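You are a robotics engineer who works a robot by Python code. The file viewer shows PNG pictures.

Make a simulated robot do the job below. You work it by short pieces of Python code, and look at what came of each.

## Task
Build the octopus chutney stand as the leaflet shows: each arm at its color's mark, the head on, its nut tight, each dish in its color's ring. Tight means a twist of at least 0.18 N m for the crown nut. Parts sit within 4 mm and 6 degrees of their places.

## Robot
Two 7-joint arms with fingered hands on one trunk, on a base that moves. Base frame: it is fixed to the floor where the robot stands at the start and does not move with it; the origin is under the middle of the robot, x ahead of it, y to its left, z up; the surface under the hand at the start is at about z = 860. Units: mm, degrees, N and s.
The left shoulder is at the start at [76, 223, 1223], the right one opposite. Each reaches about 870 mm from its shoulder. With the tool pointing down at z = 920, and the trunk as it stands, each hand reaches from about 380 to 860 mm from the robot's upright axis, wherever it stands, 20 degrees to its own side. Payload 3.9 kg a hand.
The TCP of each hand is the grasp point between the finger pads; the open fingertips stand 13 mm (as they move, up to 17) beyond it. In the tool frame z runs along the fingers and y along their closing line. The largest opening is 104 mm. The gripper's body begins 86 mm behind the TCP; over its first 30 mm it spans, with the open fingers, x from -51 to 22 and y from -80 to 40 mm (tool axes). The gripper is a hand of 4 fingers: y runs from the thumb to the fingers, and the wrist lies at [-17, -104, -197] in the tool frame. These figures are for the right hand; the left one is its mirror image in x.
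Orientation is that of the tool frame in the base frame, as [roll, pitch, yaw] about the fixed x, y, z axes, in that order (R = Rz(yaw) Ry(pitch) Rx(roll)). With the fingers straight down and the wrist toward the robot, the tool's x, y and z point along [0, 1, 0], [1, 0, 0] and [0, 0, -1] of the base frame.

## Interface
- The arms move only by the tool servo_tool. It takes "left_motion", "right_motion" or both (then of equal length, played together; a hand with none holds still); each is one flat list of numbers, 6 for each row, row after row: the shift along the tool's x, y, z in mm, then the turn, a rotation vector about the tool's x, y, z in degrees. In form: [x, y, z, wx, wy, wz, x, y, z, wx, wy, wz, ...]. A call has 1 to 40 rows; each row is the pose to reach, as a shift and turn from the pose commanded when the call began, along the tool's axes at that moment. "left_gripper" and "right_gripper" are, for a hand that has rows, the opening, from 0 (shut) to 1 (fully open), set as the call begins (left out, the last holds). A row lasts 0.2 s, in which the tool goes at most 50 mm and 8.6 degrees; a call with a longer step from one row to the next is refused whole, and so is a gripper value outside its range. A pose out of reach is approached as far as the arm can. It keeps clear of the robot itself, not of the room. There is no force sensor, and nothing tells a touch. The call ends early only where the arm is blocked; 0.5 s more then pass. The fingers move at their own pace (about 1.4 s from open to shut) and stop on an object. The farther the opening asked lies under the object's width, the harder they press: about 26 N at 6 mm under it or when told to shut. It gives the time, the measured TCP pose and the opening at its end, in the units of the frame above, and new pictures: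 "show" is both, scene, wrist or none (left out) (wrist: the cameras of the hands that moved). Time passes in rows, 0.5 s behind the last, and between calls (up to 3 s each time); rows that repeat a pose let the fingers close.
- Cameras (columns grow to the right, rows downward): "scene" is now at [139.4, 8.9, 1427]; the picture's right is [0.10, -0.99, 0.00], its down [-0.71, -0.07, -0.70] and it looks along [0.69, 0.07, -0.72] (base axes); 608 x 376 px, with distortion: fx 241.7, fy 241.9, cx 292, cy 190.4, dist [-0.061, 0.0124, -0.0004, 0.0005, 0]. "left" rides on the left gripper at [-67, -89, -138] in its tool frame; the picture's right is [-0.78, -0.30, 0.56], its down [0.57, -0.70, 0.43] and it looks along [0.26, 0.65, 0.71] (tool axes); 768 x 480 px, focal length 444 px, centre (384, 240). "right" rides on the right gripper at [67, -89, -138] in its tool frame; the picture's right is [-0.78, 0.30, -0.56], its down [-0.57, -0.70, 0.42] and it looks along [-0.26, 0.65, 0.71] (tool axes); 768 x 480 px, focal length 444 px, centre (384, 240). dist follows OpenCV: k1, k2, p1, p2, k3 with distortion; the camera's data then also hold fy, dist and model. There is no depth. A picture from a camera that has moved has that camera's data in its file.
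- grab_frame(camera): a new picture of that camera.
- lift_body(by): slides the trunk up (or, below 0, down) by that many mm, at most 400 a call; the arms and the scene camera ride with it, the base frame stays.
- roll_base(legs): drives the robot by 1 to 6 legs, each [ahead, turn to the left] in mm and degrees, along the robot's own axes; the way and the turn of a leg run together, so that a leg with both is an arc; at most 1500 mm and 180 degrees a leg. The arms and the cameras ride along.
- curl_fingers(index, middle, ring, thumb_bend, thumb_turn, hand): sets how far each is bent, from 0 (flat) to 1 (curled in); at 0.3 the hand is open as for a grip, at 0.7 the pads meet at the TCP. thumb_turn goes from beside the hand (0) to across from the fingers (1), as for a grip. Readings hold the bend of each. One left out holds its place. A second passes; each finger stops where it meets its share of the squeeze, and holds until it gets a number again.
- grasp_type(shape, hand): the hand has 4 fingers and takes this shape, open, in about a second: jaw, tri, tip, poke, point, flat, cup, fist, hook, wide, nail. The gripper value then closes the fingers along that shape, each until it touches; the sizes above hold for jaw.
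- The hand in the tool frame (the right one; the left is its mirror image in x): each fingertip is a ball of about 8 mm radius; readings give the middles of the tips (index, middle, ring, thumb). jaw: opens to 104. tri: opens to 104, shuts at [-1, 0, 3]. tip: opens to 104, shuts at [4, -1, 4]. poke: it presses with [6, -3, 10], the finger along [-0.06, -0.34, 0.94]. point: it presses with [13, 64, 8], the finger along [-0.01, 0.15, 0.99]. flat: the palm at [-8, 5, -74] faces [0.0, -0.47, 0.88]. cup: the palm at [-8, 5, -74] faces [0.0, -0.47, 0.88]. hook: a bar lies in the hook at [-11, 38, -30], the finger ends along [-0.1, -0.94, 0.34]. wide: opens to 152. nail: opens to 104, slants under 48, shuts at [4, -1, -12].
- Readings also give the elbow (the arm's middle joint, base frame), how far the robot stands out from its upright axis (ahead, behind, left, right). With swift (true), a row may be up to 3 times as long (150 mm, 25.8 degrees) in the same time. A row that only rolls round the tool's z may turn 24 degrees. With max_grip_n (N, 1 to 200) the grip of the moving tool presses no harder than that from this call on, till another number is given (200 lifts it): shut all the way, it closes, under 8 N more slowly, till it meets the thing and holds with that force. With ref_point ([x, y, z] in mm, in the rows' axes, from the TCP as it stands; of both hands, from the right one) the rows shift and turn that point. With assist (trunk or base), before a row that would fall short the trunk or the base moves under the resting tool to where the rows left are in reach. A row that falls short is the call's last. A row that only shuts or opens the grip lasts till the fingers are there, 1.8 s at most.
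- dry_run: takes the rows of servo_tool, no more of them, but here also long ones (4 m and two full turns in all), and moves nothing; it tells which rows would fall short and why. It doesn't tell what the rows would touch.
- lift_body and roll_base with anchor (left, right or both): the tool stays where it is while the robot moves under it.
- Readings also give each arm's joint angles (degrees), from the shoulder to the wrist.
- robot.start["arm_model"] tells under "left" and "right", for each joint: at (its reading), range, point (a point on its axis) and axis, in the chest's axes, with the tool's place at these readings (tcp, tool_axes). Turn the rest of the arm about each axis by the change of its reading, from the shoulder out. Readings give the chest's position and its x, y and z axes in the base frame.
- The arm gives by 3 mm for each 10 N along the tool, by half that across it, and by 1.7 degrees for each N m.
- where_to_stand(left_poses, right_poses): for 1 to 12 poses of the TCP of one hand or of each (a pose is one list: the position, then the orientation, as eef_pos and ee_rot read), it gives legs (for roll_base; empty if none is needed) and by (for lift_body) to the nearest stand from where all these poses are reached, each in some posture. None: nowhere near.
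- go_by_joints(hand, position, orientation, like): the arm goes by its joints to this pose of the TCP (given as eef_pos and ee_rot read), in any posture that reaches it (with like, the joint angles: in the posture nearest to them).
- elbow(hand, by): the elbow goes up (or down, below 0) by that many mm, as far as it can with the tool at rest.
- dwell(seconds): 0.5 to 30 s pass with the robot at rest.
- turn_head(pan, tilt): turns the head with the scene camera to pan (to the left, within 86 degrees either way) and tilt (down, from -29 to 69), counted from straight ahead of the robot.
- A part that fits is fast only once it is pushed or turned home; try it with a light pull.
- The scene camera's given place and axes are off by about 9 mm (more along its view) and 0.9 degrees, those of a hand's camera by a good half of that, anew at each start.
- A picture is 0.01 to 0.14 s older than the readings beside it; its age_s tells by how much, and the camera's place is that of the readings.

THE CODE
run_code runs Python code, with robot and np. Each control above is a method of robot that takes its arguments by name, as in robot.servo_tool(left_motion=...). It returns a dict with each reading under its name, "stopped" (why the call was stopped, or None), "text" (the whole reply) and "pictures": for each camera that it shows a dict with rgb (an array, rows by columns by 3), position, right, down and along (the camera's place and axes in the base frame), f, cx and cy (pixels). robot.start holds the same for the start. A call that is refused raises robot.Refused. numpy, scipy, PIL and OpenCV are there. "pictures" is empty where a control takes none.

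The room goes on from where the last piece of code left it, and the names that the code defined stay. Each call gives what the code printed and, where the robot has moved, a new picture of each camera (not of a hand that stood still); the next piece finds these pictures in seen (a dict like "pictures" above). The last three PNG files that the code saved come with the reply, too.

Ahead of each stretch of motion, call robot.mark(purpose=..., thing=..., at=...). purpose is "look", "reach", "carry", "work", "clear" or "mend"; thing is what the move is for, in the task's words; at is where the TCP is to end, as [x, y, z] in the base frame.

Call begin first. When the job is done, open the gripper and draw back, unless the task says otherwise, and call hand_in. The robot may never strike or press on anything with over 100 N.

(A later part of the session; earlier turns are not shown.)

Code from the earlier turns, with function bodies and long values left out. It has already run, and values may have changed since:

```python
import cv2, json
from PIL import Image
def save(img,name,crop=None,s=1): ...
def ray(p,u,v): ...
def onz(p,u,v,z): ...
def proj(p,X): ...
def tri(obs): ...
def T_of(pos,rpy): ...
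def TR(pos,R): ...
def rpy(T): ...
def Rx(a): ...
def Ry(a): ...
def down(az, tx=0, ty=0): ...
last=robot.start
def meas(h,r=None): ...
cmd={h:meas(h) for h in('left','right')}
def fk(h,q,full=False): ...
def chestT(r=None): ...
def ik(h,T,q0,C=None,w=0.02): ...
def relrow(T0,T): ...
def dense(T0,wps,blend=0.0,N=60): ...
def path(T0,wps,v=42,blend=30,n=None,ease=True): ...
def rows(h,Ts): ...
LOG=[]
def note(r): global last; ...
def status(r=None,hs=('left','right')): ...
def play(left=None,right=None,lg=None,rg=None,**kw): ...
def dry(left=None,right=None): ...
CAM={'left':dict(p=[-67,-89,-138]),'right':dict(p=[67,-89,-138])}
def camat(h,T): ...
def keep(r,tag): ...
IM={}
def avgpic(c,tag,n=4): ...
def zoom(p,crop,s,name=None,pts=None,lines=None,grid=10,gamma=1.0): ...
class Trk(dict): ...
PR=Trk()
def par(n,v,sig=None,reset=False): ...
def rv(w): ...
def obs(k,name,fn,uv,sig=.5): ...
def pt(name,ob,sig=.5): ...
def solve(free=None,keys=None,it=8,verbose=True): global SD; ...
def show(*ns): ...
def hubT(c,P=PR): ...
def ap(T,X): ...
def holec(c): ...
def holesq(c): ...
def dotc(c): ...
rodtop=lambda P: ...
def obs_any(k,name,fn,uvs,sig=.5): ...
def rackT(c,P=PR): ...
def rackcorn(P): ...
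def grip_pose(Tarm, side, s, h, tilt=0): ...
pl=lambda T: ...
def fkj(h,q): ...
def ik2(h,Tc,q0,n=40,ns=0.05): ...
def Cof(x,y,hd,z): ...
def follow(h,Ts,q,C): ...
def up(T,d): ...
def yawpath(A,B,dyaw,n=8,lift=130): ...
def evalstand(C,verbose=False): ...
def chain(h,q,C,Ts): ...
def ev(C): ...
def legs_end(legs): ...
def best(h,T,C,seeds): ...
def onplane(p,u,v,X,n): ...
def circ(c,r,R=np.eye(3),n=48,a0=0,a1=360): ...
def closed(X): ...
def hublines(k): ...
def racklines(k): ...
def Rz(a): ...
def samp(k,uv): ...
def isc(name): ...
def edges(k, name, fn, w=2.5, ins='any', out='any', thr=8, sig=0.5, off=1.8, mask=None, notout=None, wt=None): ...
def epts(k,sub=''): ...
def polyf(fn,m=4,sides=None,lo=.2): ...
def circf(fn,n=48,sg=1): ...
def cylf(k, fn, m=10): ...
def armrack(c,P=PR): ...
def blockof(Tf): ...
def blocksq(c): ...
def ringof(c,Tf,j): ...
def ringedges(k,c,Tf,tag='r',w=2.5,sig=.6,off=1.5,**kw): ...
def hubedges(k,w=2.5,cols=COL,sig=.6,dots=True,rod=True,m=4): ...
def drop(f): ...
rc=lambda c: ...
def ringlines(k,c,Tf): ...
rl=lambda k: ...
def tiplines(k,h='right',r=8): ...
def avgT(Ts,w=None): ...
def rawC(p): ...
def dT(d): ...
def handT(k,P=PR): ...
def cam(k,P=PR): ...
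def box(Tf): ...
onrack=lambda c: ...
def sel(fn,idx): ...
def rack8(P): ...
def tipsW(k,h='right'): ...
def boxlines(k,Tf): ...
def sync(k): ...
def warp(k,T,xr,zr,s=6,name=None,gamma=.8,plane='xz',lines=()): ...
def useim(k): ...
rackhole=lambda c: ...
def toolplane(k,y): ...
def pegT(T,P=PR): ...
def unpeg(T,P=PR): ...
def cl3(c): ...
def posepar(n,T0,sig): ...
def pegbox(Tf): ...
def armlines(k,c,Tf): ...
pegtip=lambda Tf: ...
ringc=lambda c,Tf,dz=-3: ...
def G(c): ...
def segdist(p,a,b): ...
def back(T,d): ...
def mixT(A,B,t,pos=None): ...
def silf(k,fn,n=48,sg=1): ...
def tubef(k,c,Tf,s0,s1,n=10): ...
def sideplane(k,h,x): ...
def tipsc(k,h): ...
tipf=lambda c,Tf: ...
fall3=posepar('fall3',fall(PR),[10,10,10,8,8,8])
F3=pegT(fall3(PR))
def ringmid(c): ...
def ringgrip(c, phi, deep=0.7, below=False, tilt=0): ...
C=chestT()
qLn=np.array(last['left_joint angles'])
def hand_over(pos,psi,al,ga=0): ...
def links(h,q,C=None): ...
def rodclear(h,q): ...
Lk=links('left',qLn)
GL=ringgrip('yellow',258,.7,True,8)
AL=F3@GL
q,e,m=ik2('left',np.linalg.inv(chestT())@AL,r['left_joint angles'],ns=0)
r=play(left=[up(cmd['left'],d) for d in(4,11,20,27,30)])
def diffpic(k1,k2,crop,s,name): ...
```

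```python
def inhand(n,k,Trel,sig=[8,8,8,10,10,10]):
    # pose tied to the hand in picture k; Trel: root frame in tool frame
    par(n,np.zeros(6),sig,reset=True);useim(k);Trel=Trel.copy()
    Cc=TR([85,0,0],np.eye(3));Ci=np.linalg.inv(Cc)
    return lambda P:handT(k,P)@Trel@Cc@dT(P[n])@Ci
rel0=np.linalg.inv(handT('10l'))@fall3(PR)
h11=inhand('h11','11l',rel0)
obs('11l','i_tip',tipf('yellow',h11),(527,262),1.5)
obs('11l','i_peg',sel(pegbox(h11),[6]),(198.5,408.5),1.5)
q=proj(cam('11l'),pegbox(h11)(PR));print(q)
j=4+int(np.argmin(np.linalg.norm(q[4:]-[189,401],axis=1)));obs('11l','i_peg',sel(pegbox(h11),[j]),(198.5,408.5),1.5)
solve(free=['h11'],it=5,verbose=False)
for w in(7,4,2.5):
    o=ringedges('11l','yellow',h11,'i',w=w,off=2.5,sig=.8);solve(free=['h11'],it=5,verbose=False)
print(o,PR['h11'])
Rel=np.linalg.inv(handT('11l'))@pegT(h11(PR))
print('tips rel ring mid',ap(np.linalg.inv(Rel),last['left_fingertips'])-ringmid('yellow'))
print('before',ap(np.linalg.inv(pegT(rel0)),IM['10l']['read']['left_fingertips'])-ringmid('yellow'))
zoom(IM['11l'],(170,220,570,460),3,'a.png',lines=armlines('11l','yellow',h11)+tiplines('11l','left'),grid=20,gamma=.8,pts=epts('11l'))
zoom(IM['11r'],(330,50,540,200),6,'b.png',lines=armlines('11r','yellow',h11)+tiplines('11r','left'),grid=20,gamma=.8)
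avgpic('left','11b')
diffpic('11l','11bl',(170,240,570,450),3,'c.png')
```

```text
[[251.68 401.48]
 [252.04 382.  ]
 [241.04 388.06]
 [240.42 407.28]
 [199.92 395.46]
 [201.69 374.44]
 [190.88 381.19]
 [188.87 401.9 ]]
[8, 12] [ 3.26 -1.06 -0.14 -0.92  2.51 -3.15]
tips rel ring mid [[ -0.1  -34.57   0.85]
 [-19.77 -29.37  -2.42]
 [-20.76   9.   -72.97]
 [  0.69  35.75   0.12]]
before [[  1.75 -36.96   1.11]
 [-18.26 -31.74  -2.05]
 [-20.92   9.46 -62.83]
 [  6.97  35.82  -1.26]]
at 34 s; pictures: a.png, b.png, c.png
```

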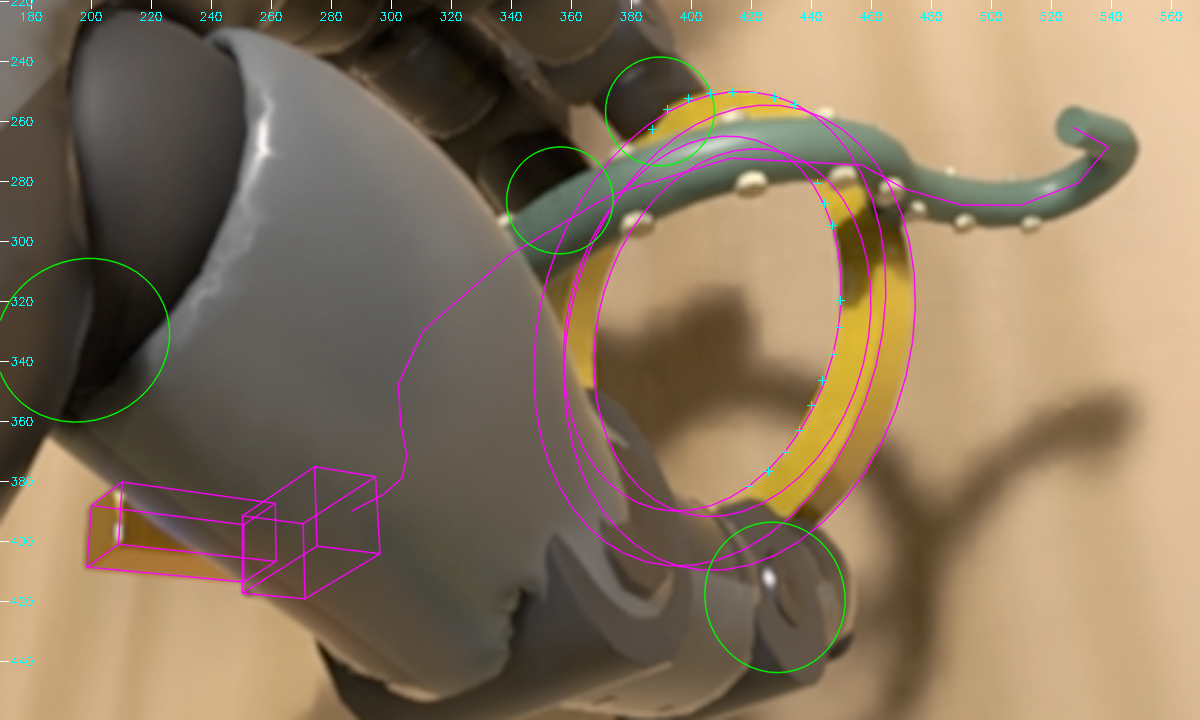

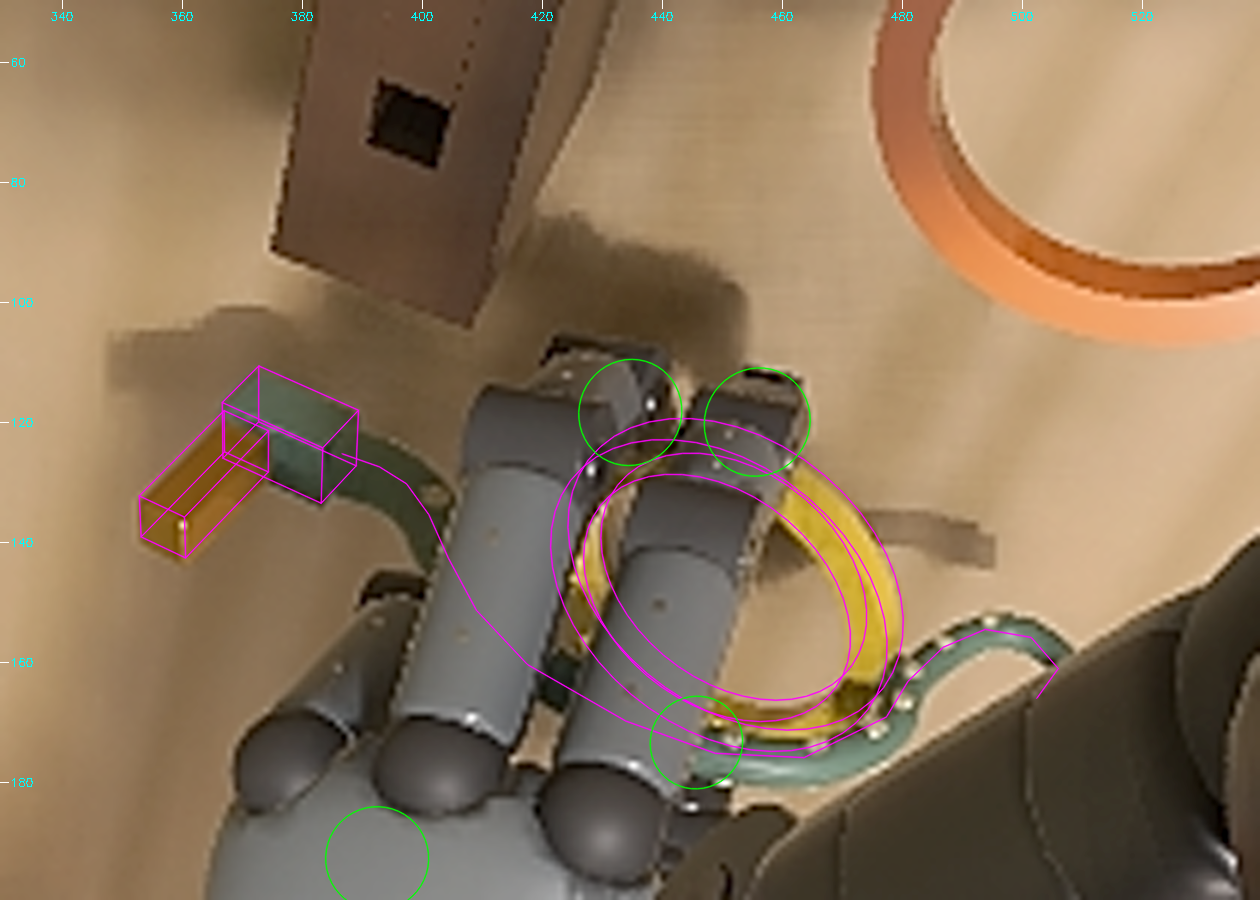

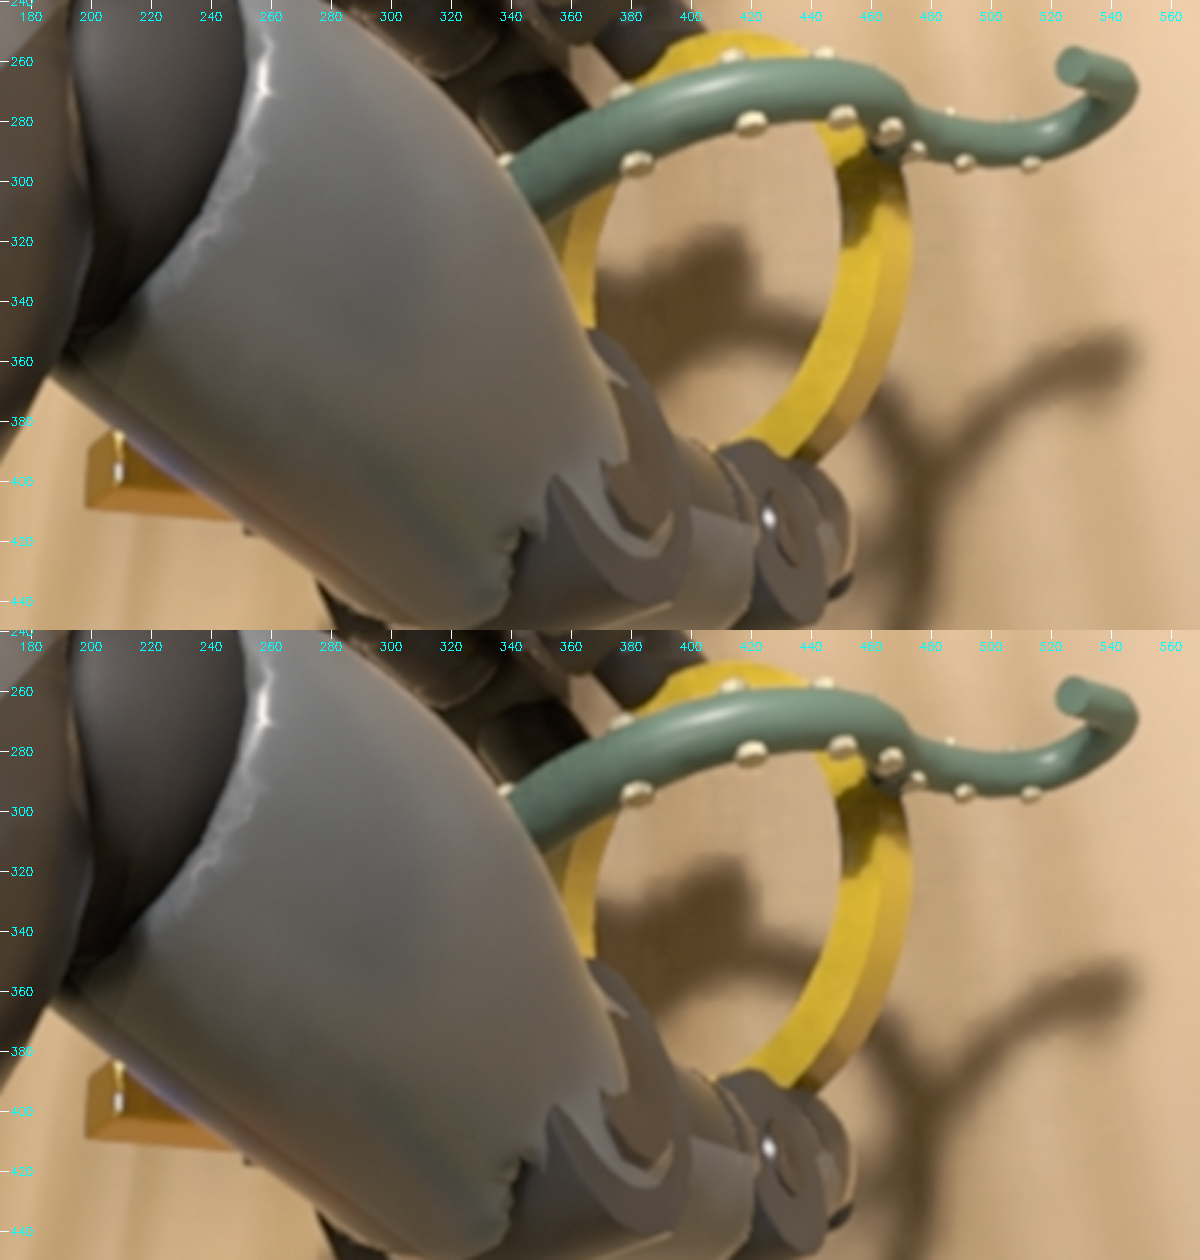

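```python
r=note(robot.dwell(seconds=1.5));print(r['left_gripper_width'],r['left_fingertips'],r['left_bend'])
print([ (l['time_s'],l['left_gripper_width'],l['left_bend']) for l in LOG[-8:]])
avgpic('left','12')
diffpic('11l','12l',(170,240,570,450),3,'a.png')
```

```text
49.8 [[-9.8, 32.9, 4.1], [10.7, 30.8, 4.4], [30.0, -5.1, -64.8], [0.3, -36.7, 3.3]] [0.5, 0.53, 1.0, 0.51, 1.0]
[(26.1, 1.3, [0.7, 0.71, 0.96, 0.72, 1.0]), (27.0, 0.3, [0.7, 0.72, 1.0, 0.73, 1.0]), (28.5, 79.8, [0.39, 0.4, 0.95, 0.39, 0.99]), (29.5, 79.9, [0.39, 0.4, 0.95, 0.39, 0.99]), (31.3, 79.9, [0.39, 0.4, 0.95, 0.39, 0.99]), (32.8, 55.3, [0.5, 0.5, 0.95, 0.47, 1.0]), (34.1, 49.8, [0.5, 0.53, 1.0, 0.51, 1.0]), (35.6, 49.8, [0.5, 0.53, 1.0, 0.51, 1.0])]
at 36 s; pictures: scene, a.png
```

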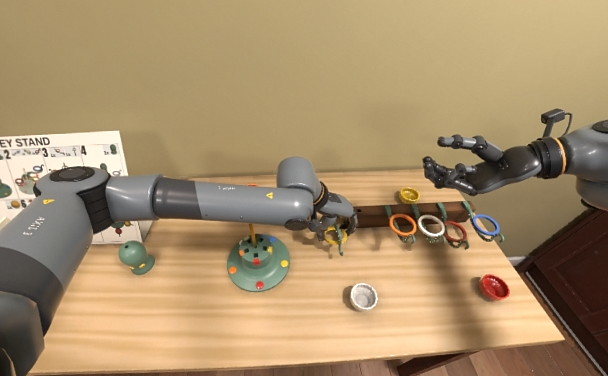

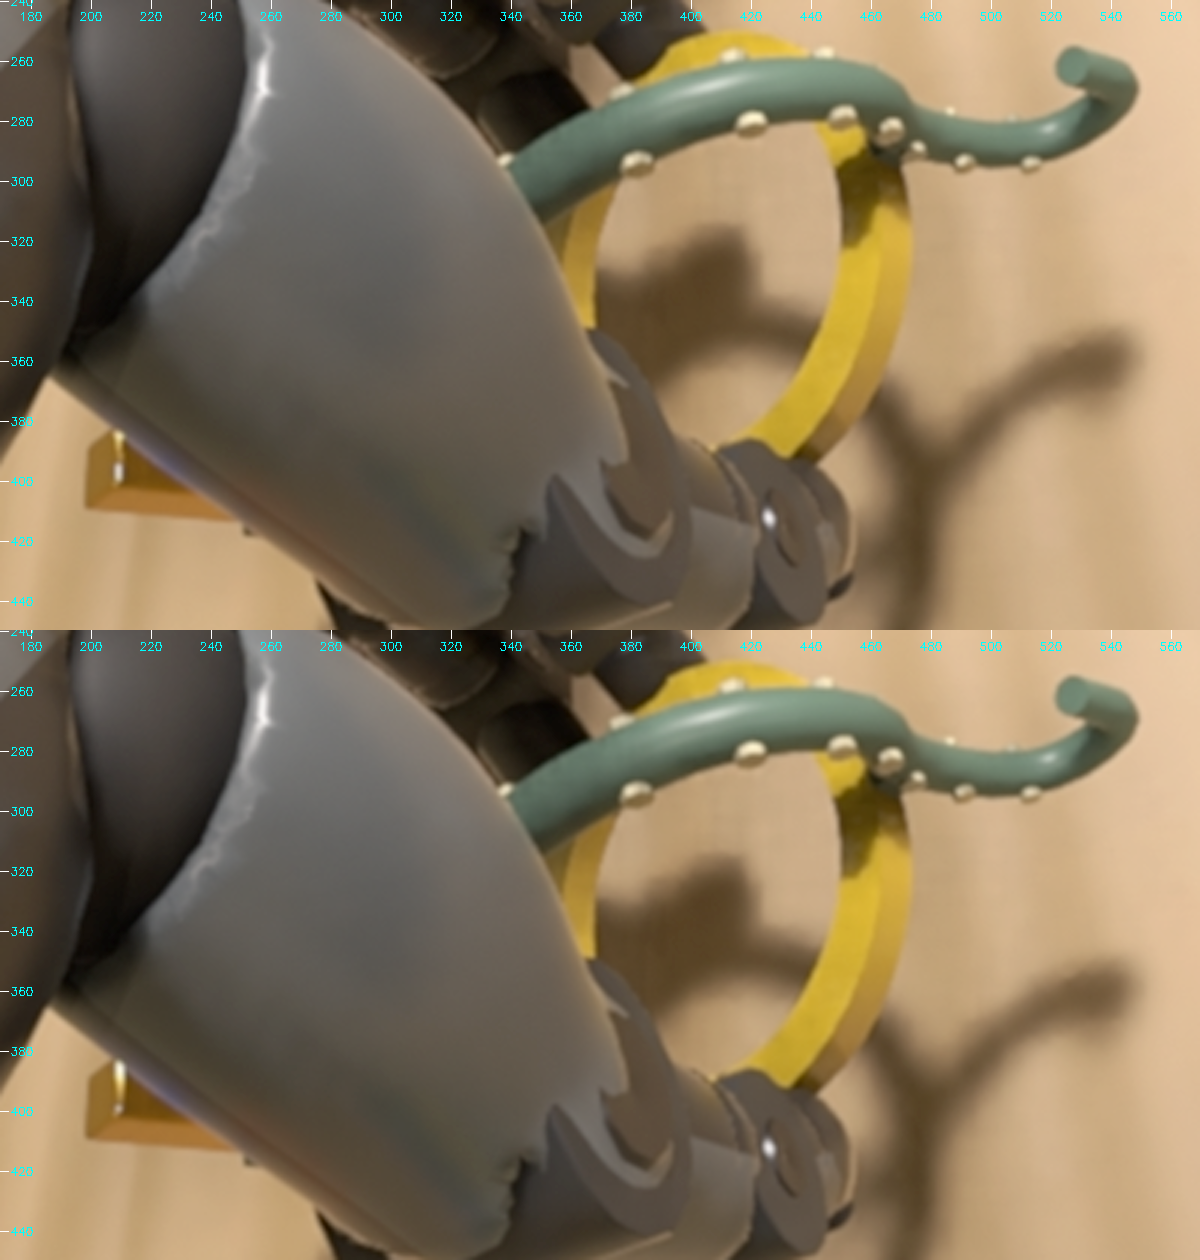

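```python
GLr=np.linalg.inv(Rel)
GY=ringgrip('yellow',143);GY=GY@TR([0.5,1.5,0],np.eye(3));BY=hubT('yellow')@GY
C=chestT();qLn=np.array(last['left_joint angles']);qRn=np.array(last['right_joint angles'])
def trace(h,Ts,q,ns=.02):
    o=[];Ci=np.linalg.inv(chestT())
    for T in Ts:
        q,e,m=ik2(h,Ci@T,q,n=14,ns=ns);o.append((round(e),round(m),min(rodclear(h,q)),round(np.linalg.norm((T@CAM[h])[:3,3]-rodtop(PR)))))
    return np.array(o),q
for pos,psi,al,ga in[([720,10,1190],15,-20,-10),([720,10,1190],12,-18,-20),([730,10,1190],18,-18,-15)]:
    HO=hand_over(pos,psi,al,ga);TL=HO@GLr;WR=back(HO@GY,70)
    TsL=path(cmd['left'],[mixT(cmd['left'],TL,.15,[712,12,1040]),TL],v=36,blend=50);TsR=path(cmd['right'],[WR],n=len(TsL))
    a,q1=trace('left',TsL,qLn);b,q2=trace('right',TsR+[HO@GY],qRn)
    print(pos,len(TsL),a[:,0].max(),a.min(0),q1.round(),b[:,0].max(),b.min(0),q2.round(),WR[:3,3]);print(dry(left=TsL,right=TsR)['text'][:60])
```

```text
[720, 10, 1190] 15 0 [  0  17  92 143] [ 31.  43. -39. 125.  35.  -6.  36.] 0 [  0  32 265 431] [  29.   76.  -39.  112.  -18.   34. -130.] [ 739.03  -55.65 1164.32]
every row is in reach
left fingertips at the last pose, as n
[720, 10, 1190] 15 0 [  0  17  92 143] [ 29.  40. -37. 126.  33. -11.  44.] 0 [  0  31 265 434] [  37.   82.  -46.  113.  -18.   35. -119.] [ 735.58  -57.35 1166.5 ]
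every row is in reach
left fingertips at the last pose, as n
[730, 10, 1190] 15 0 [  0  17  92 143] [ 27.  35. -37. 124.  22. -11.  45.] 0 [  0  37 270 440] [  37.   76.  -44.  106.  -21.   42. -122.] [ 752.62  -55.37 1166.61]
every row is in reach
left fingertips at the last pose, as n
at 36 s; pictures: scene
```

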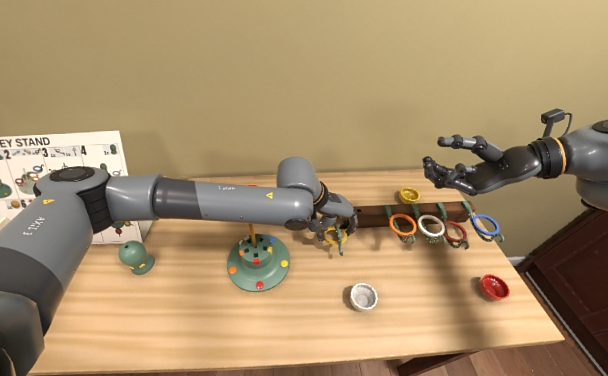

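```python
out=[]
for pos in([720,10,1190],[720,60,1200],[700,-30,1180],[760,0,1190]):
 for psi in(5,15,25):
  for al in(-45,-30,-15):
    for ga in(-30,-10):
        HO=hand_over(pos,psi,al,ga);TL=HO@GLr;WR=back(HO@GY,70)
        TsL=path(cmd['left'],[mixT(cmd['left'],TL,.15,[712,12,1040]),TL],v=90,blend=0,ease=False);TsR=path(cmd['right'],[WR],v=90,ease=False)
        a,q1=trace('left',TsL,qLn);b,q2=trace('right',TsR+[HO@GY],qRn)
        sc=min(a[-1,1],b[:,1].min(),-q1[5],q2[5])
        if a[:,0].max()<2 and b[:,0].max()<2:out.append((round(sc),pos,psi,al,ga,q1.round(),q2.round(),a[:,2].min()))
for o in sorted(out,key=lambda o:-o[0])[:6]:print(o)
```

```text
(25, [760, 0, 1190], 5, -45, -30, array([ 64.,  55., -53., 119.,  62., -28.,  43.]), array([  32.,   70.,  -49.,  109.,   14.,   38., -141.]), np.int64(147))
(25, [760, 0, 1190], 25, -15, -30, array([ 26.,  22., -38., 119.,  -6., -25.,  73.]), array([  56.,   70.,  -57.,   86.,  -23.,   66., -111.]), np.int64(91))
(23, [760, 0, 1190], 15, -30, -30, array([ 44.,  44., -44., 121.,  24., -27.,  66.]), array([  45.,   74.,  -55.,   98.,   -6.,   50., -121.]), np.int64(136))
(22, [760, 0, 1190], 5, -15, -10, array([ 35.,  32., -24., 110., 117., -25., -40.]), array([  42.,   85.,  -53.,  115.,   -8.,   22., -135.]), np.int64(137))
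(22, [760, 0, 1190], 15, -45, -30, array([ 60.,  52., -52., 122.,  39., -37.,  63.]), array([  38.,   67.,  -53.,   99.,    6.,   51., -131.]), np.int64(135))
(21, [760, 0, 1190], 25, -45, -10, array([ 56.,  51., -51., 123.,  31., -31.,  53.]), array([  34.,   60.,  -47.,   95.,    3.,   52., -144.]), np.int64(135))
at 36 s; pictures: none, as the robot has not moved
```

```python
HO=hand_over([760,0,1190],15,-30,-30);TL=HO@GLr;WR=back(HO@GY,62)
TsL=path(cmd['left'],[mixT(cmd['left'],TL,.12,[715,20,1040]),TL],v=34,blend=50)
TsR=path(cmd['right'],[WR],n=7);TsR=[cmd['right'].copy()]*(len(TsL)-6)+TsR
print(len(TsL),dry(left=TsL,right=TsR)['text'][:60])
robot.mark(purpose='mend',thing='yellow arm',at=list(TL[:3,3]))
r=play(left=TsL,right=TsR,rg=0.76);status();print(r['left_fingertips'],r['right_fingertips'])
for c in('left','right','scene'):avgpic(c,'13')
h13=inhand('h13','13l',unpeg(Rel),[2,2,2,3,3,3])
zoom(IM['13l'],(170,200,570,460),3,'a.png',lines=armlines('13l','yellow',h13)+tiplines('13l','right'),grid=20,gamma=.8)
zoom(IM['13r'],(100,100,560,480),3,'b.png',lines=armlines('13r','yellow',h13)+tiplines('13r','left')+tiplines('13r','right'),grid=20,gamma=.8)
```

```text
15 every row is in reach
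left fingertips at the last pose, as n
t 39.4 stopped None chest [194.1, 13.2, 1220.1] base [193.6, 12.1, 8.1]
left [762.4, 6.0, 1189.7] [129.5, 26.7, 45.9] w 49.4 err [-0.08  0.95 -1.04] [-0.15  0.03 -0.19] q [42.4, 42.1, -42.5, 121.5, 26.1, -28.4, 63.2]
right [774.4, -53.5, 1157.2] [-58.0, -19.9, 2.9] w 79.1 err [-1.03  0.03  0.73] [-0.08 -0.13 -0.15] q [43.8, 77.4, -60.7, 93.3, -0.1, 58.0, -129.1]
[[-9.8, 32.9, 4.1], [10.7, 30.8, 4.4], [30.3, -3.4, -64.0], [0.3, -36.7, 3.3]] [[10.4, 46.1, 4.4], [-10.4, 47.2, 4.0], [-30.5, -7.6, -53.4], [-0.7, -47.7, 3.8]]
at 39 s; pictures: scene, right, left, a.png, b.png
```

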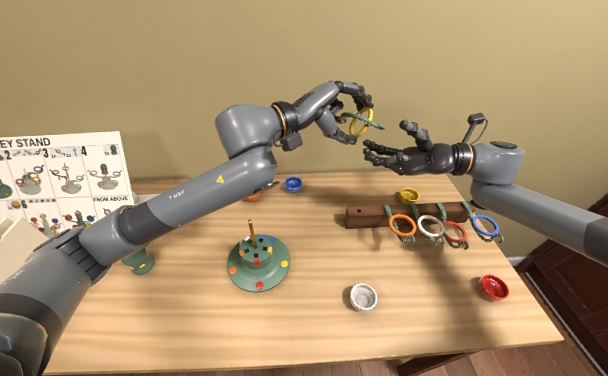

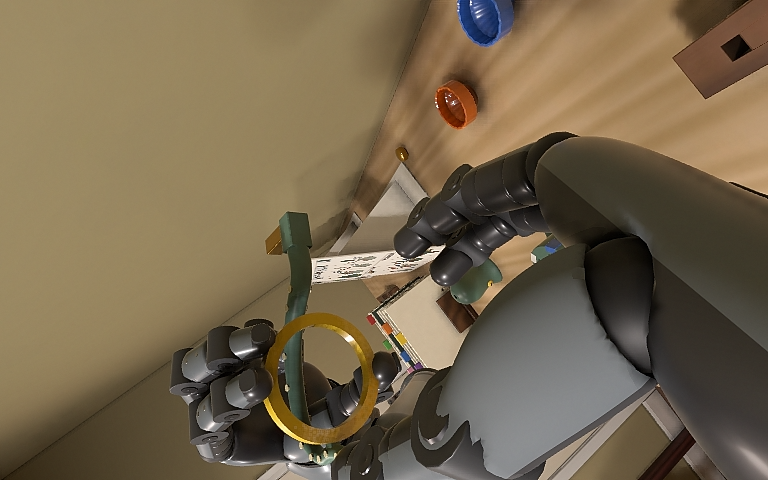

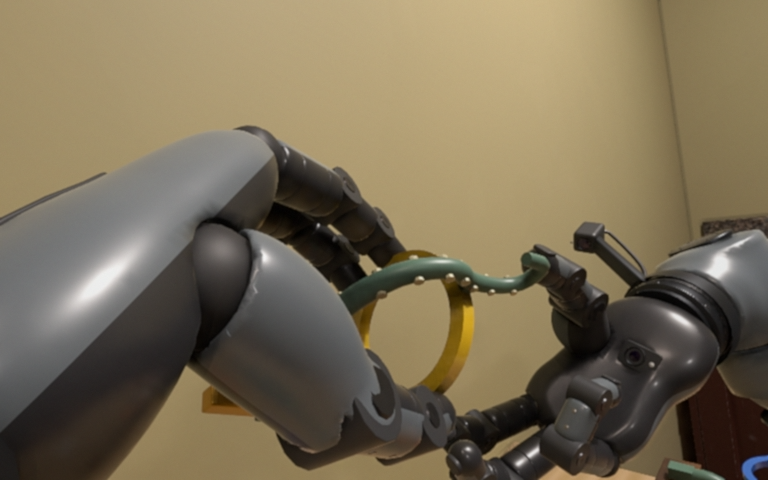

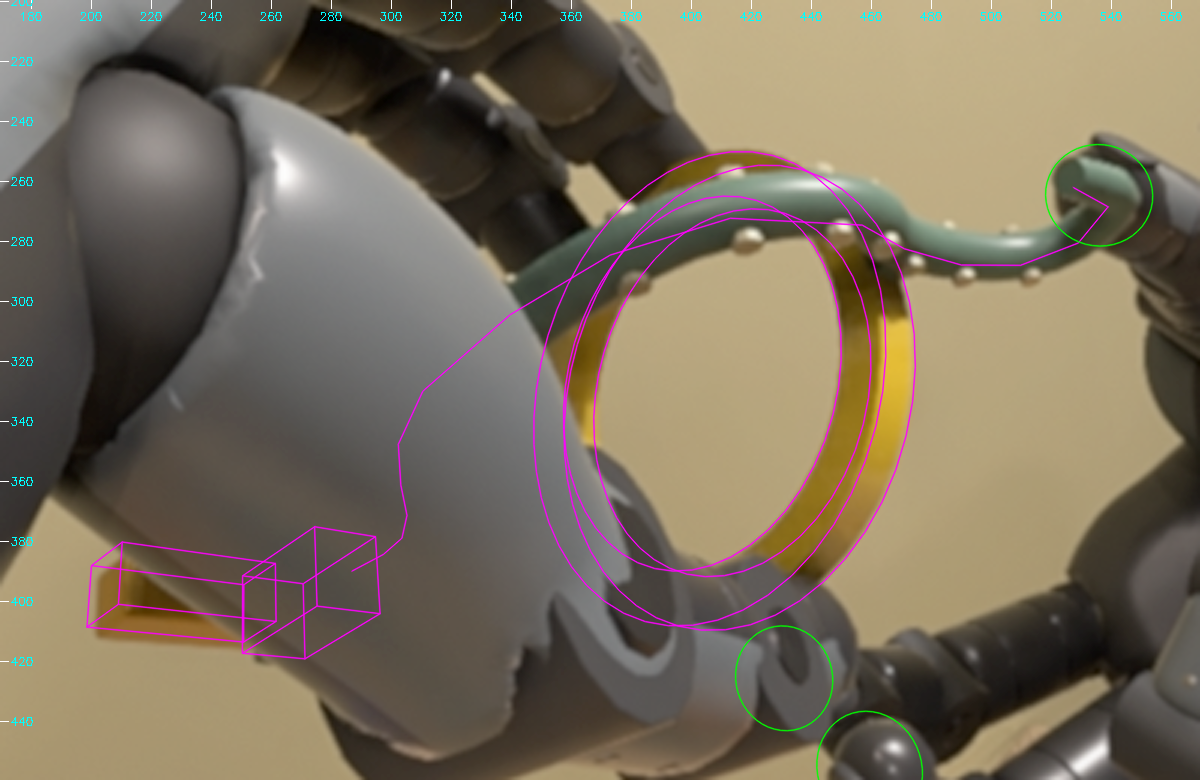

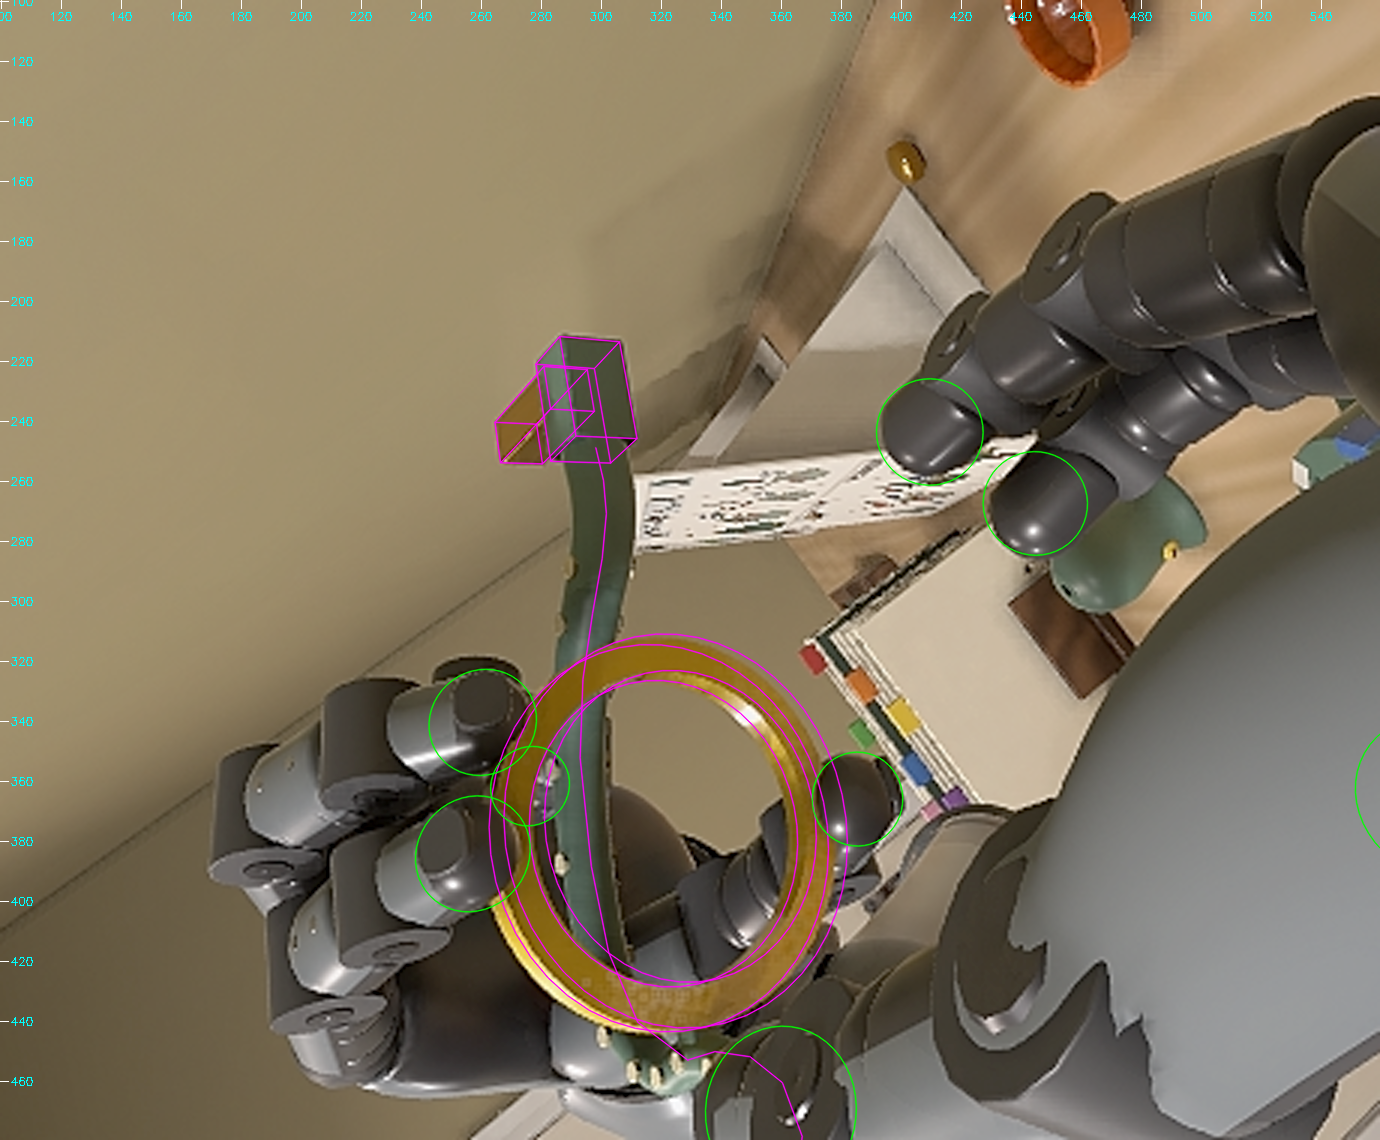

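```python
def boxedges(k,name,fn,w=2.5,ins='any',notout=None,sig=.6,m=4,skip=(),mask=None,off=1.8,thr=8):
    # outline (silhouette) edges of a box given by 8 corners
    cp=cam(k)['position'];V=fn(PR);c=V.mean(0)
    faces=[(0,1,2,3),(4,5,6,7),(0,1,5,4),(1,2,6,5),(2,3,7,6),(3,0,4,7)]
    vis=[(V[list(f)].mean(0)-c)@(cp-V[list(f)].mean(0))>0 for f in faces];E={}
    for f,v in zip(faces,vis):
        for i in range(4):E.setdefault(tuple(sorted((f[i],f[(i+1)%4]))),[]).append(v)
    sil=[e for e,v in E.items() if v[0]!=v[1] and e not in skip]
    def g(P):
        V=fn(P);c=V.mean(0);X=[];T=[];O=[]
        for a,b in sil:
            a,b=V[a],V[b];x=a+np.linspace(.15,.85,m)[:,None]*(b-a);X.append(x);T.append(x+(b-a)*.01);O.append(x+((a+b)/2-c)*.01)
        return np.vstack(X),np.vstack(T),np.vstack(O)
    return edges(k,name,g,w,ins=ins,notout=notout,sig=sig,mask=mask,off=off,thr=thr)
TOPE=[(0,1),(1,2),(2,3),(0,3)]
_isc=isc
def isc(name):
    def hsvof(c):
        hsv=cv2.cvtColor(np.clip(c,0,255).astype(np.uint8).reshape(-1,1,3),cv2.COLOR_RGB2HSV).reshape(-1,3).astype(float);return hsv[:,0]*2,hsv[:,1],hsv[:,2]
    if name=='peg':
        def f(c):H,S_,V=hsvof(c);return (H>22)&(H<50)&(S_>165)
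        return f
    if name=='green':
        def f(c):H,S_,V=hsvof(c);return (H>62)&(H<175)&(S_>20)
        return f
    if name=='yellow':
        def f(c):H,S_,V=hsvof(c);return (H>36)&(H<62)&(S_>160)&(V>80)
        return f
    return _isc(name)
obs('13l','j_tip',tipf('yellow',h13),(527,258),1.5)
obs('13r','d_orange',lambda P:P['d_orange'],(454.5,104),2)
for w in(4,2.5,2):
    o=[ringedges('13l','yellow',h13,'j',w=w,off=2.5,sig=.8),ringedges('13r','yellow',h13,'j',w=w,off=2.5),
       boxedges('13r','j_blk',box(h13),w,'green','green'),boxedges('13r','j_peg',pegbox(h13),w,'peg','peg',skip=TOPE),boxedges('13l','j_peg',pegbox(h13),w+1,'peg','peg',skip=TOPE,sig=1.2,mask=lambda e,X:e[:,1]>0.72*(e[:,0]-200)+385),
       edges('13r','rhole2',polyf(rackhole('yellow')),w,ins='dark',notout='dark')]
    solve(it=3,verbose=w==2)
print(o);show('h13','peg','rackg','blockh','ringg','arm_yellow','cam_left','cam_right','hub','e_13r','e_13l')
zoom(IM['13r'],(230,190,420,470),4,'a.png',lines=armlines('13r','yellow',h13),grid=20,gamma=.8,pts=epts('13r'))
HA=pegT(h13(PR))
print('left tips',ap(np.linalg.inv(HA),tipsW('13l','left'))-ringmid('yellow'))
print('right tips',ap(np.linalg.inv(HA),tipsW('13r','right'))-ringmid('yellow'))
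```

```text
worst [(('9r', 'hring0yellow'), 2.2), (('6s', 'f_arch'), 1.6), (('7r', 'fring0yellow'), 1.3), (('6l', 'f_tube'), 1.3), (('x', 'block_on_rack'), 1.2), (('9l', 'h_tube'), 1.2), (('3l', 'bwhite'), 1.1), (('6s', 'f_pegtip'), 1.1)]
[[4, 11], [24, 17], 13, 11, 8, 16]
h13 [ 0.6  -0.2  -0.33  0.44  1.12 -0.74] +- [0.59 0.51 0.62 0.34 0.27 0.2 ]
peg [ 5.22  4.49 25.75] +- [0.19 0.13 0.44]
rackg [74.96 20.12  6.14] +- [0.18 0.17 0.09]
blockh [11.32] +- [0.22]
ringg [30.5  24.25  5.86] +- [0.06 0.06 0.26]
arm_yellow [89.28  4.71] +- [0.16 0.35]
cam_left [-2.79  0.78 -0.65  0.34 -0.26  0.59] +- [0.57 0.59 0.5  0.08 0.06 0.06]
cam_right [-6.39 -2.21  3.77  0.29 -0.03 -0.35] +- [0.64 0.6  0.46 0.08 0.08 0.08]
hub [602.9  186.25 930.14 201.71] +- [0.51 0.57 0.55 0.11]
e_13r [-0.53 -0.04 -0.18  0.02  0.02  0.02] +- [0.44 0.54 0.47 0.09 0.1  0.09]
e_13l [ 0.09  0.31 -0.41  0.    0.01 -0.  ] +- [0.49 0.56 0.55 0.11 0.11 0.1 ]
left tips [[ -0.31 -34.3    1.9 ]
 [-19.98 -29.37  -1.8 ]
 [-20.76   6.82 -71.96]
 [ -0.4   36.02   0.64]]
right tips [[-44.64  20.88  59.4 ]
 [-33.25  38.32  59.95]
 [ 21.48  22.55 118.75]
 [ 37.56 -25.56  62.22]]
at 39 s; pictures: a.png
```

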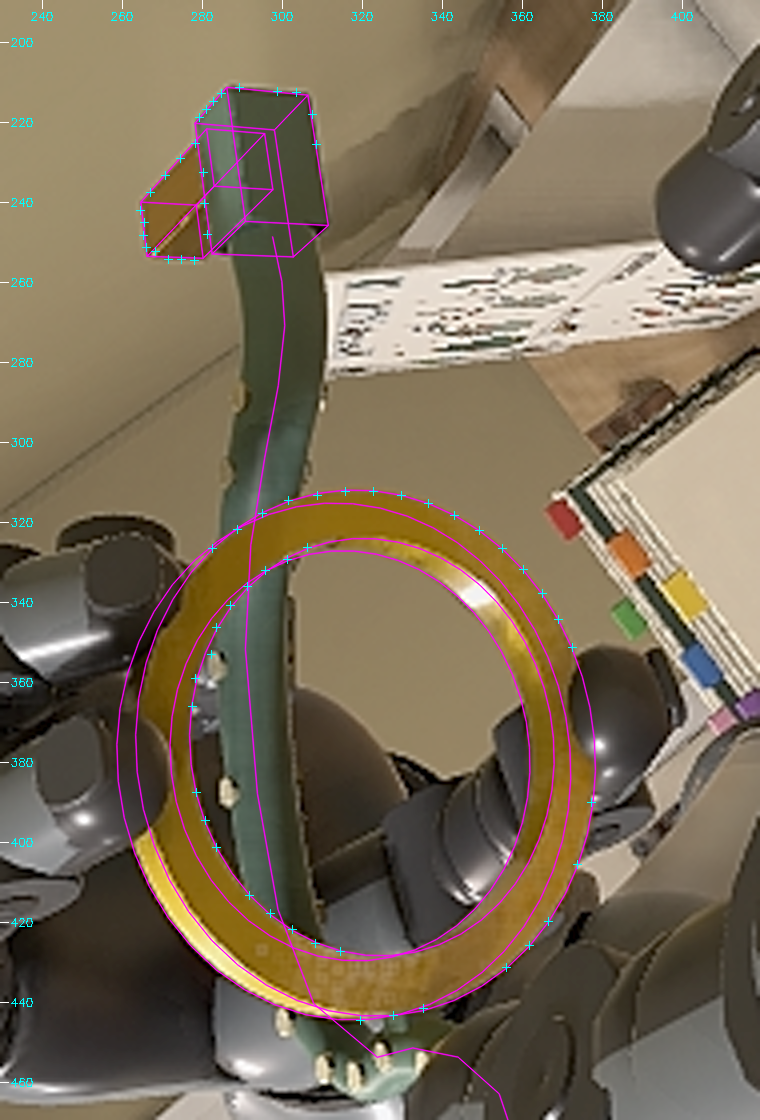

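```python
sync('13r')
TG=HA@GY
robot.mark(purpose='mend',thing='yellow arm',at=list(TG[:3,3]))
r=play(right=path(cmd['right'],[back(TG,30),TG],v=20,blend=12));status(hs=['right'])
r=play(right=[TG]*7,rg=0.0,max_grip_n=18);print(r['right_gripper_width'],r['right_fingertips'],r['right_bend'],r['left_fingertips'])
for c in('left','right'):avgpic(c,'14')
h14=inhand('h14','14l',np.linalg.inv(handT('13l'))@h13(PR),[2,2,2,3,3,3])
zoom(IM['14l'],(170,200,570,460),3,'a.png',lines=armlines('14l','yellow',h14)+tiplines('14l','right'),grid=20,gamma=.8)
zoom(IM['14r'],(200,120,560,480),3,'b.png',lines=armlines('14r','yellow',h14)+tiplines('14r','left')+tiplines('14r','right'),grid=20,gamma=.8)
```

```text
sync right [-1.77 -0.37  0.22] [-0.04 -0.09 -0.1 ]
t 40.8 stopped None chest [194.1, 13.5, 1220.1] base [193.6, 12.1, 8.1]
right [763.3, -3.5, 1187.4] [-58.9, -19.2, 3.0] w 79.1 err [ 1.57 -1.58 -0.25] [ 0.35 -0.25  0.18] q [47.7, 76.1, -59.9, 99.3, -2.7, 49.6, -122.5]
50.9 [[10.1, 32.0, 3.6], [-11.4, 32.4, 4.0], [-29.4, -5.0, -64.5], [0.4, -37.3, 3.3]] [0.51, 0.51, 1.0, 0.49, 1.0] [[-9.8, 32.9, 4.1], [10.7, 30.8, 4.4], [30.3, -3.4, -64.0], [0.3, -36.7, 3.3]]
at 43 s; pictures: scene, right, a.png, b.png
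```

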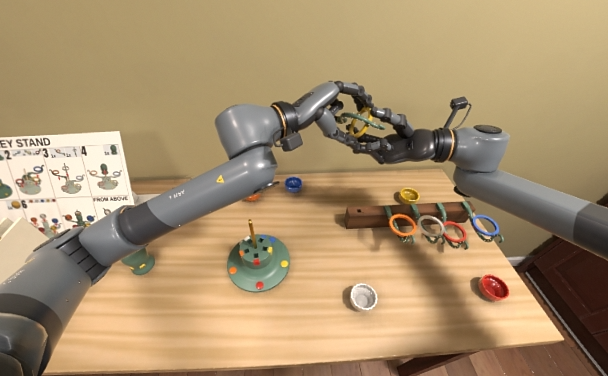

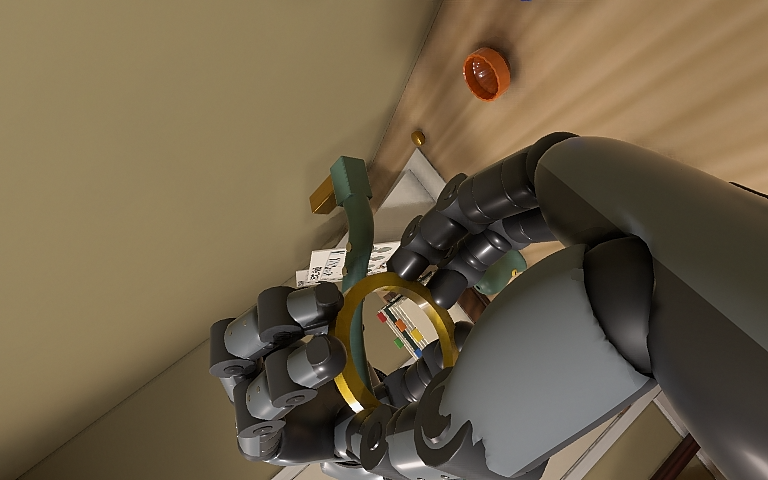

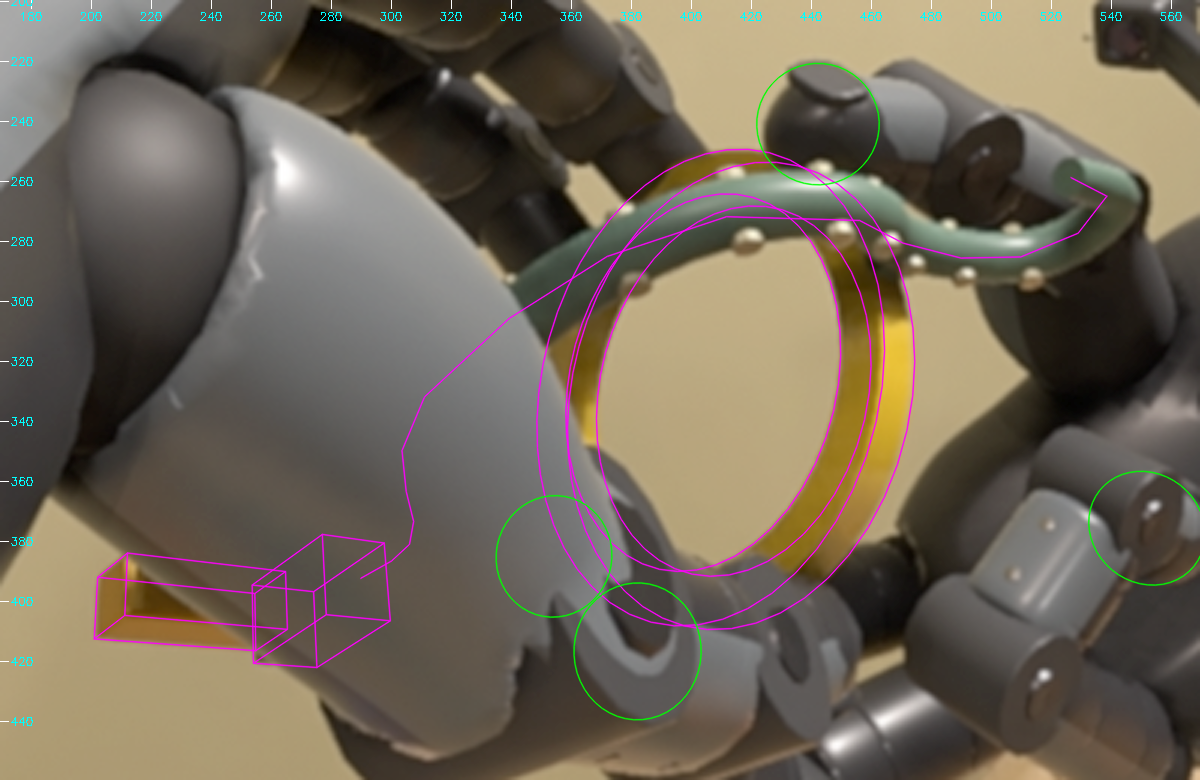

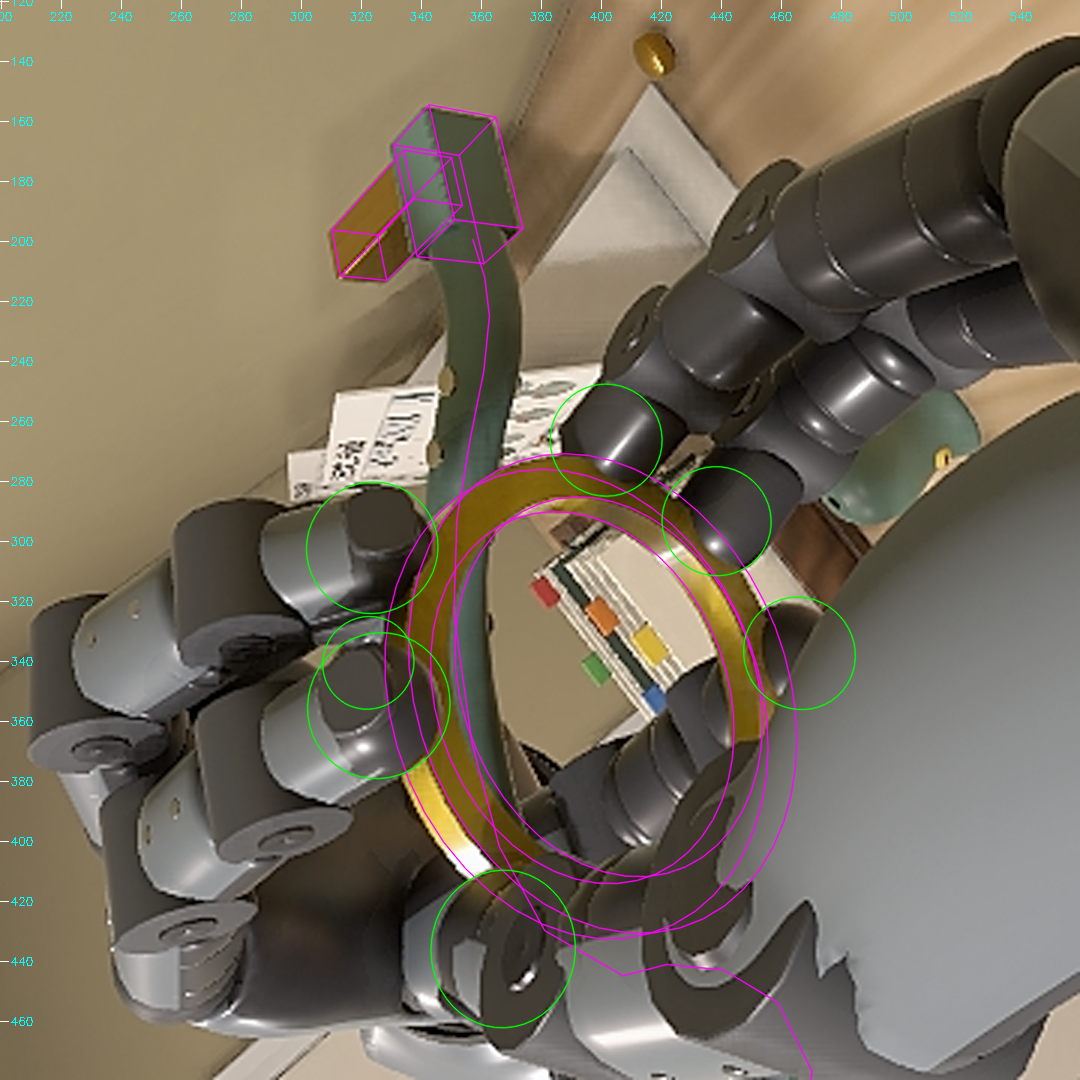

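```python
def lookpose(h,target,px,dist,R):
    Cm=CAM[h]@dT(PR['cam_'+h]);d=np.array([(px[0]-384)/444.5,(px[1]-240)/444.5,1]);d/=np.linalg.norm(d)
    return TR(np.array(target)-R@(Cm[:3,3]+Cm[:3,:3]@d*dist),R)
hubp=PR['hub'][:3]+[0,0,10];qLn=np.array(last['left_joint angles']);qRn=np.array(last['right_joint angles'])
for az,tx,ty,px,ds in[(-50,-22,0,(620,190),350),(-40,-22,0,(620,190),350),(-45,-25,0,(650,200),330),(-55,-25,0,(650,200),330),(-45,-25,-15,(650,240),330),(-45,-25,15,(650,160),330)]:
    T=lookpose('left',hubp,px,ds,down(az,tx,ty));c=(T@CAM['left'])[:3,3];v=c-hubp
    res,q=chain('left',qLn,chestT(),[T])
    print(az,tx,ty,'tcp',T[:3,3].round(),'cam',c.round(),'dir',np.degrees(np.arctan2(v[1],v[0])).round(),'el',np.degrees(np.arcsin(v[2]/ds)).round(),'tips',ap(T,[[-11,47,4],[0,-48,4]]).round().tolist(),res,q.round(),'elbow',links('left',q)[1].round(),'wrist',links('left',q)[4].round())
for c,phi in[('yellow',143),('red',140),('red',-140),('blue',100),('blue',125)]:
    B=hubT(c)@ringgrip(c,phi);print(c,phi,B[:3,3].round(),'cam',(B@CAM['right'])[:3,3].round(),'wrist',ap(B,[-17,-104,-197])[0].round())
```

```text
-50 -22 0 tcp [ 612.  375. 1052.] cam [ 474.  435. 1147.] dir 117.0 el 36.0 tips [[632.0, 334.0, 1066.0], [584.0, 408.0, 1030.0]] [(0, 26)] [ 60. 117. -90. 118.  -1.  40.  74.] elbow [ 193.  512. 1327.] wrist [ 515.  517. 1195.]
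-40 -22 0 tcp [ 579.  374. 1052.] cam [ 433.  409. 1147.] dir 127.0 el 36.0 tips [[606.0, 337.0, 1066.0], [546.0, 402.0, 1030.0]] [(0, 9)] [ 25. 134. -63. 135.  33.  33.  49.] elbow [ 176.  465. 1400.] wrist [ 459.  496. 1195.]
-45 -25 0 tcp [ 614.  364. 1045.] cam [ 469.  415. 1133.] dir 120.0 el 36.0 tips [[638.0, 325.0, 1061.0], [585.0, 394.0, 1021.0]] [(0, 19)] [ 47. 120. -80. 125.  13.  33.  63.] elbow [ 189.  507. 1337.] wrist [ 500.  502. 1179.]
-55 -25 0 tcp [ 645.  360. 1045.] cam [ 510.  435. 1133.] dir 110.0 el 36.0 tips [[661.0, 317.0, 1061.0], [621.0, 394.0, 1021.0]] [(0, 33)] [ 65. 108. -93. 111.   0.  43.  72.] elbow [ 233.  524. 1306.] wrist [ 557.  515. 1179.]
-45 -25 -15 tcp [ 648.  361. 1030.] cam [ 526.  443. 1129.] dir 107.0 el 35.0 tips [[670.0, 323.0, 1049.0], [618.0, 390.0, 1006.0]] [(0, 39)] [ 64. 103. -96. 105.   3.  47.  81.] elbow [ 254.  527. 1293.] wrist [ 573.  531. 1154.]
-45 -25 15 tcp [ 580.  363. 1057.] cam [ 417.  384. 1125.] dir 133.0 el 34.0 tips [[605.0, 324.0, 1071.0], [551.0, 394.0, 1033.0]] [(0, 15)] [-51.  76.  34. 125. -48.  31. 103.] elbow [  89.  499. 1202.] wrist [ 430.  464. 1189.]
yellow 143 [610.  80. 946.] cam [ 505.   43. 1084.] wrist [ 567.  -16. 1143.]
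red 140 [504. 147. 935.] cam [ 441.  239. 1073.] wrist [ 400.  163. 1132.]
red -140 [504. 147. 935.] cam [ 403.  100. 1073.] wrist [ 470.   47. 1132.]
blue 100 [706. 160. 957.] cam [ 633.   76. 1095.] wrist [ 715.   55. 1154.]
blue 125 [706. 160. 957.] cam [ 675.   53. 1095.] wrist [ 759.   69. 1154.]
at 43 s; pictures: none, as the robot has not moved
```

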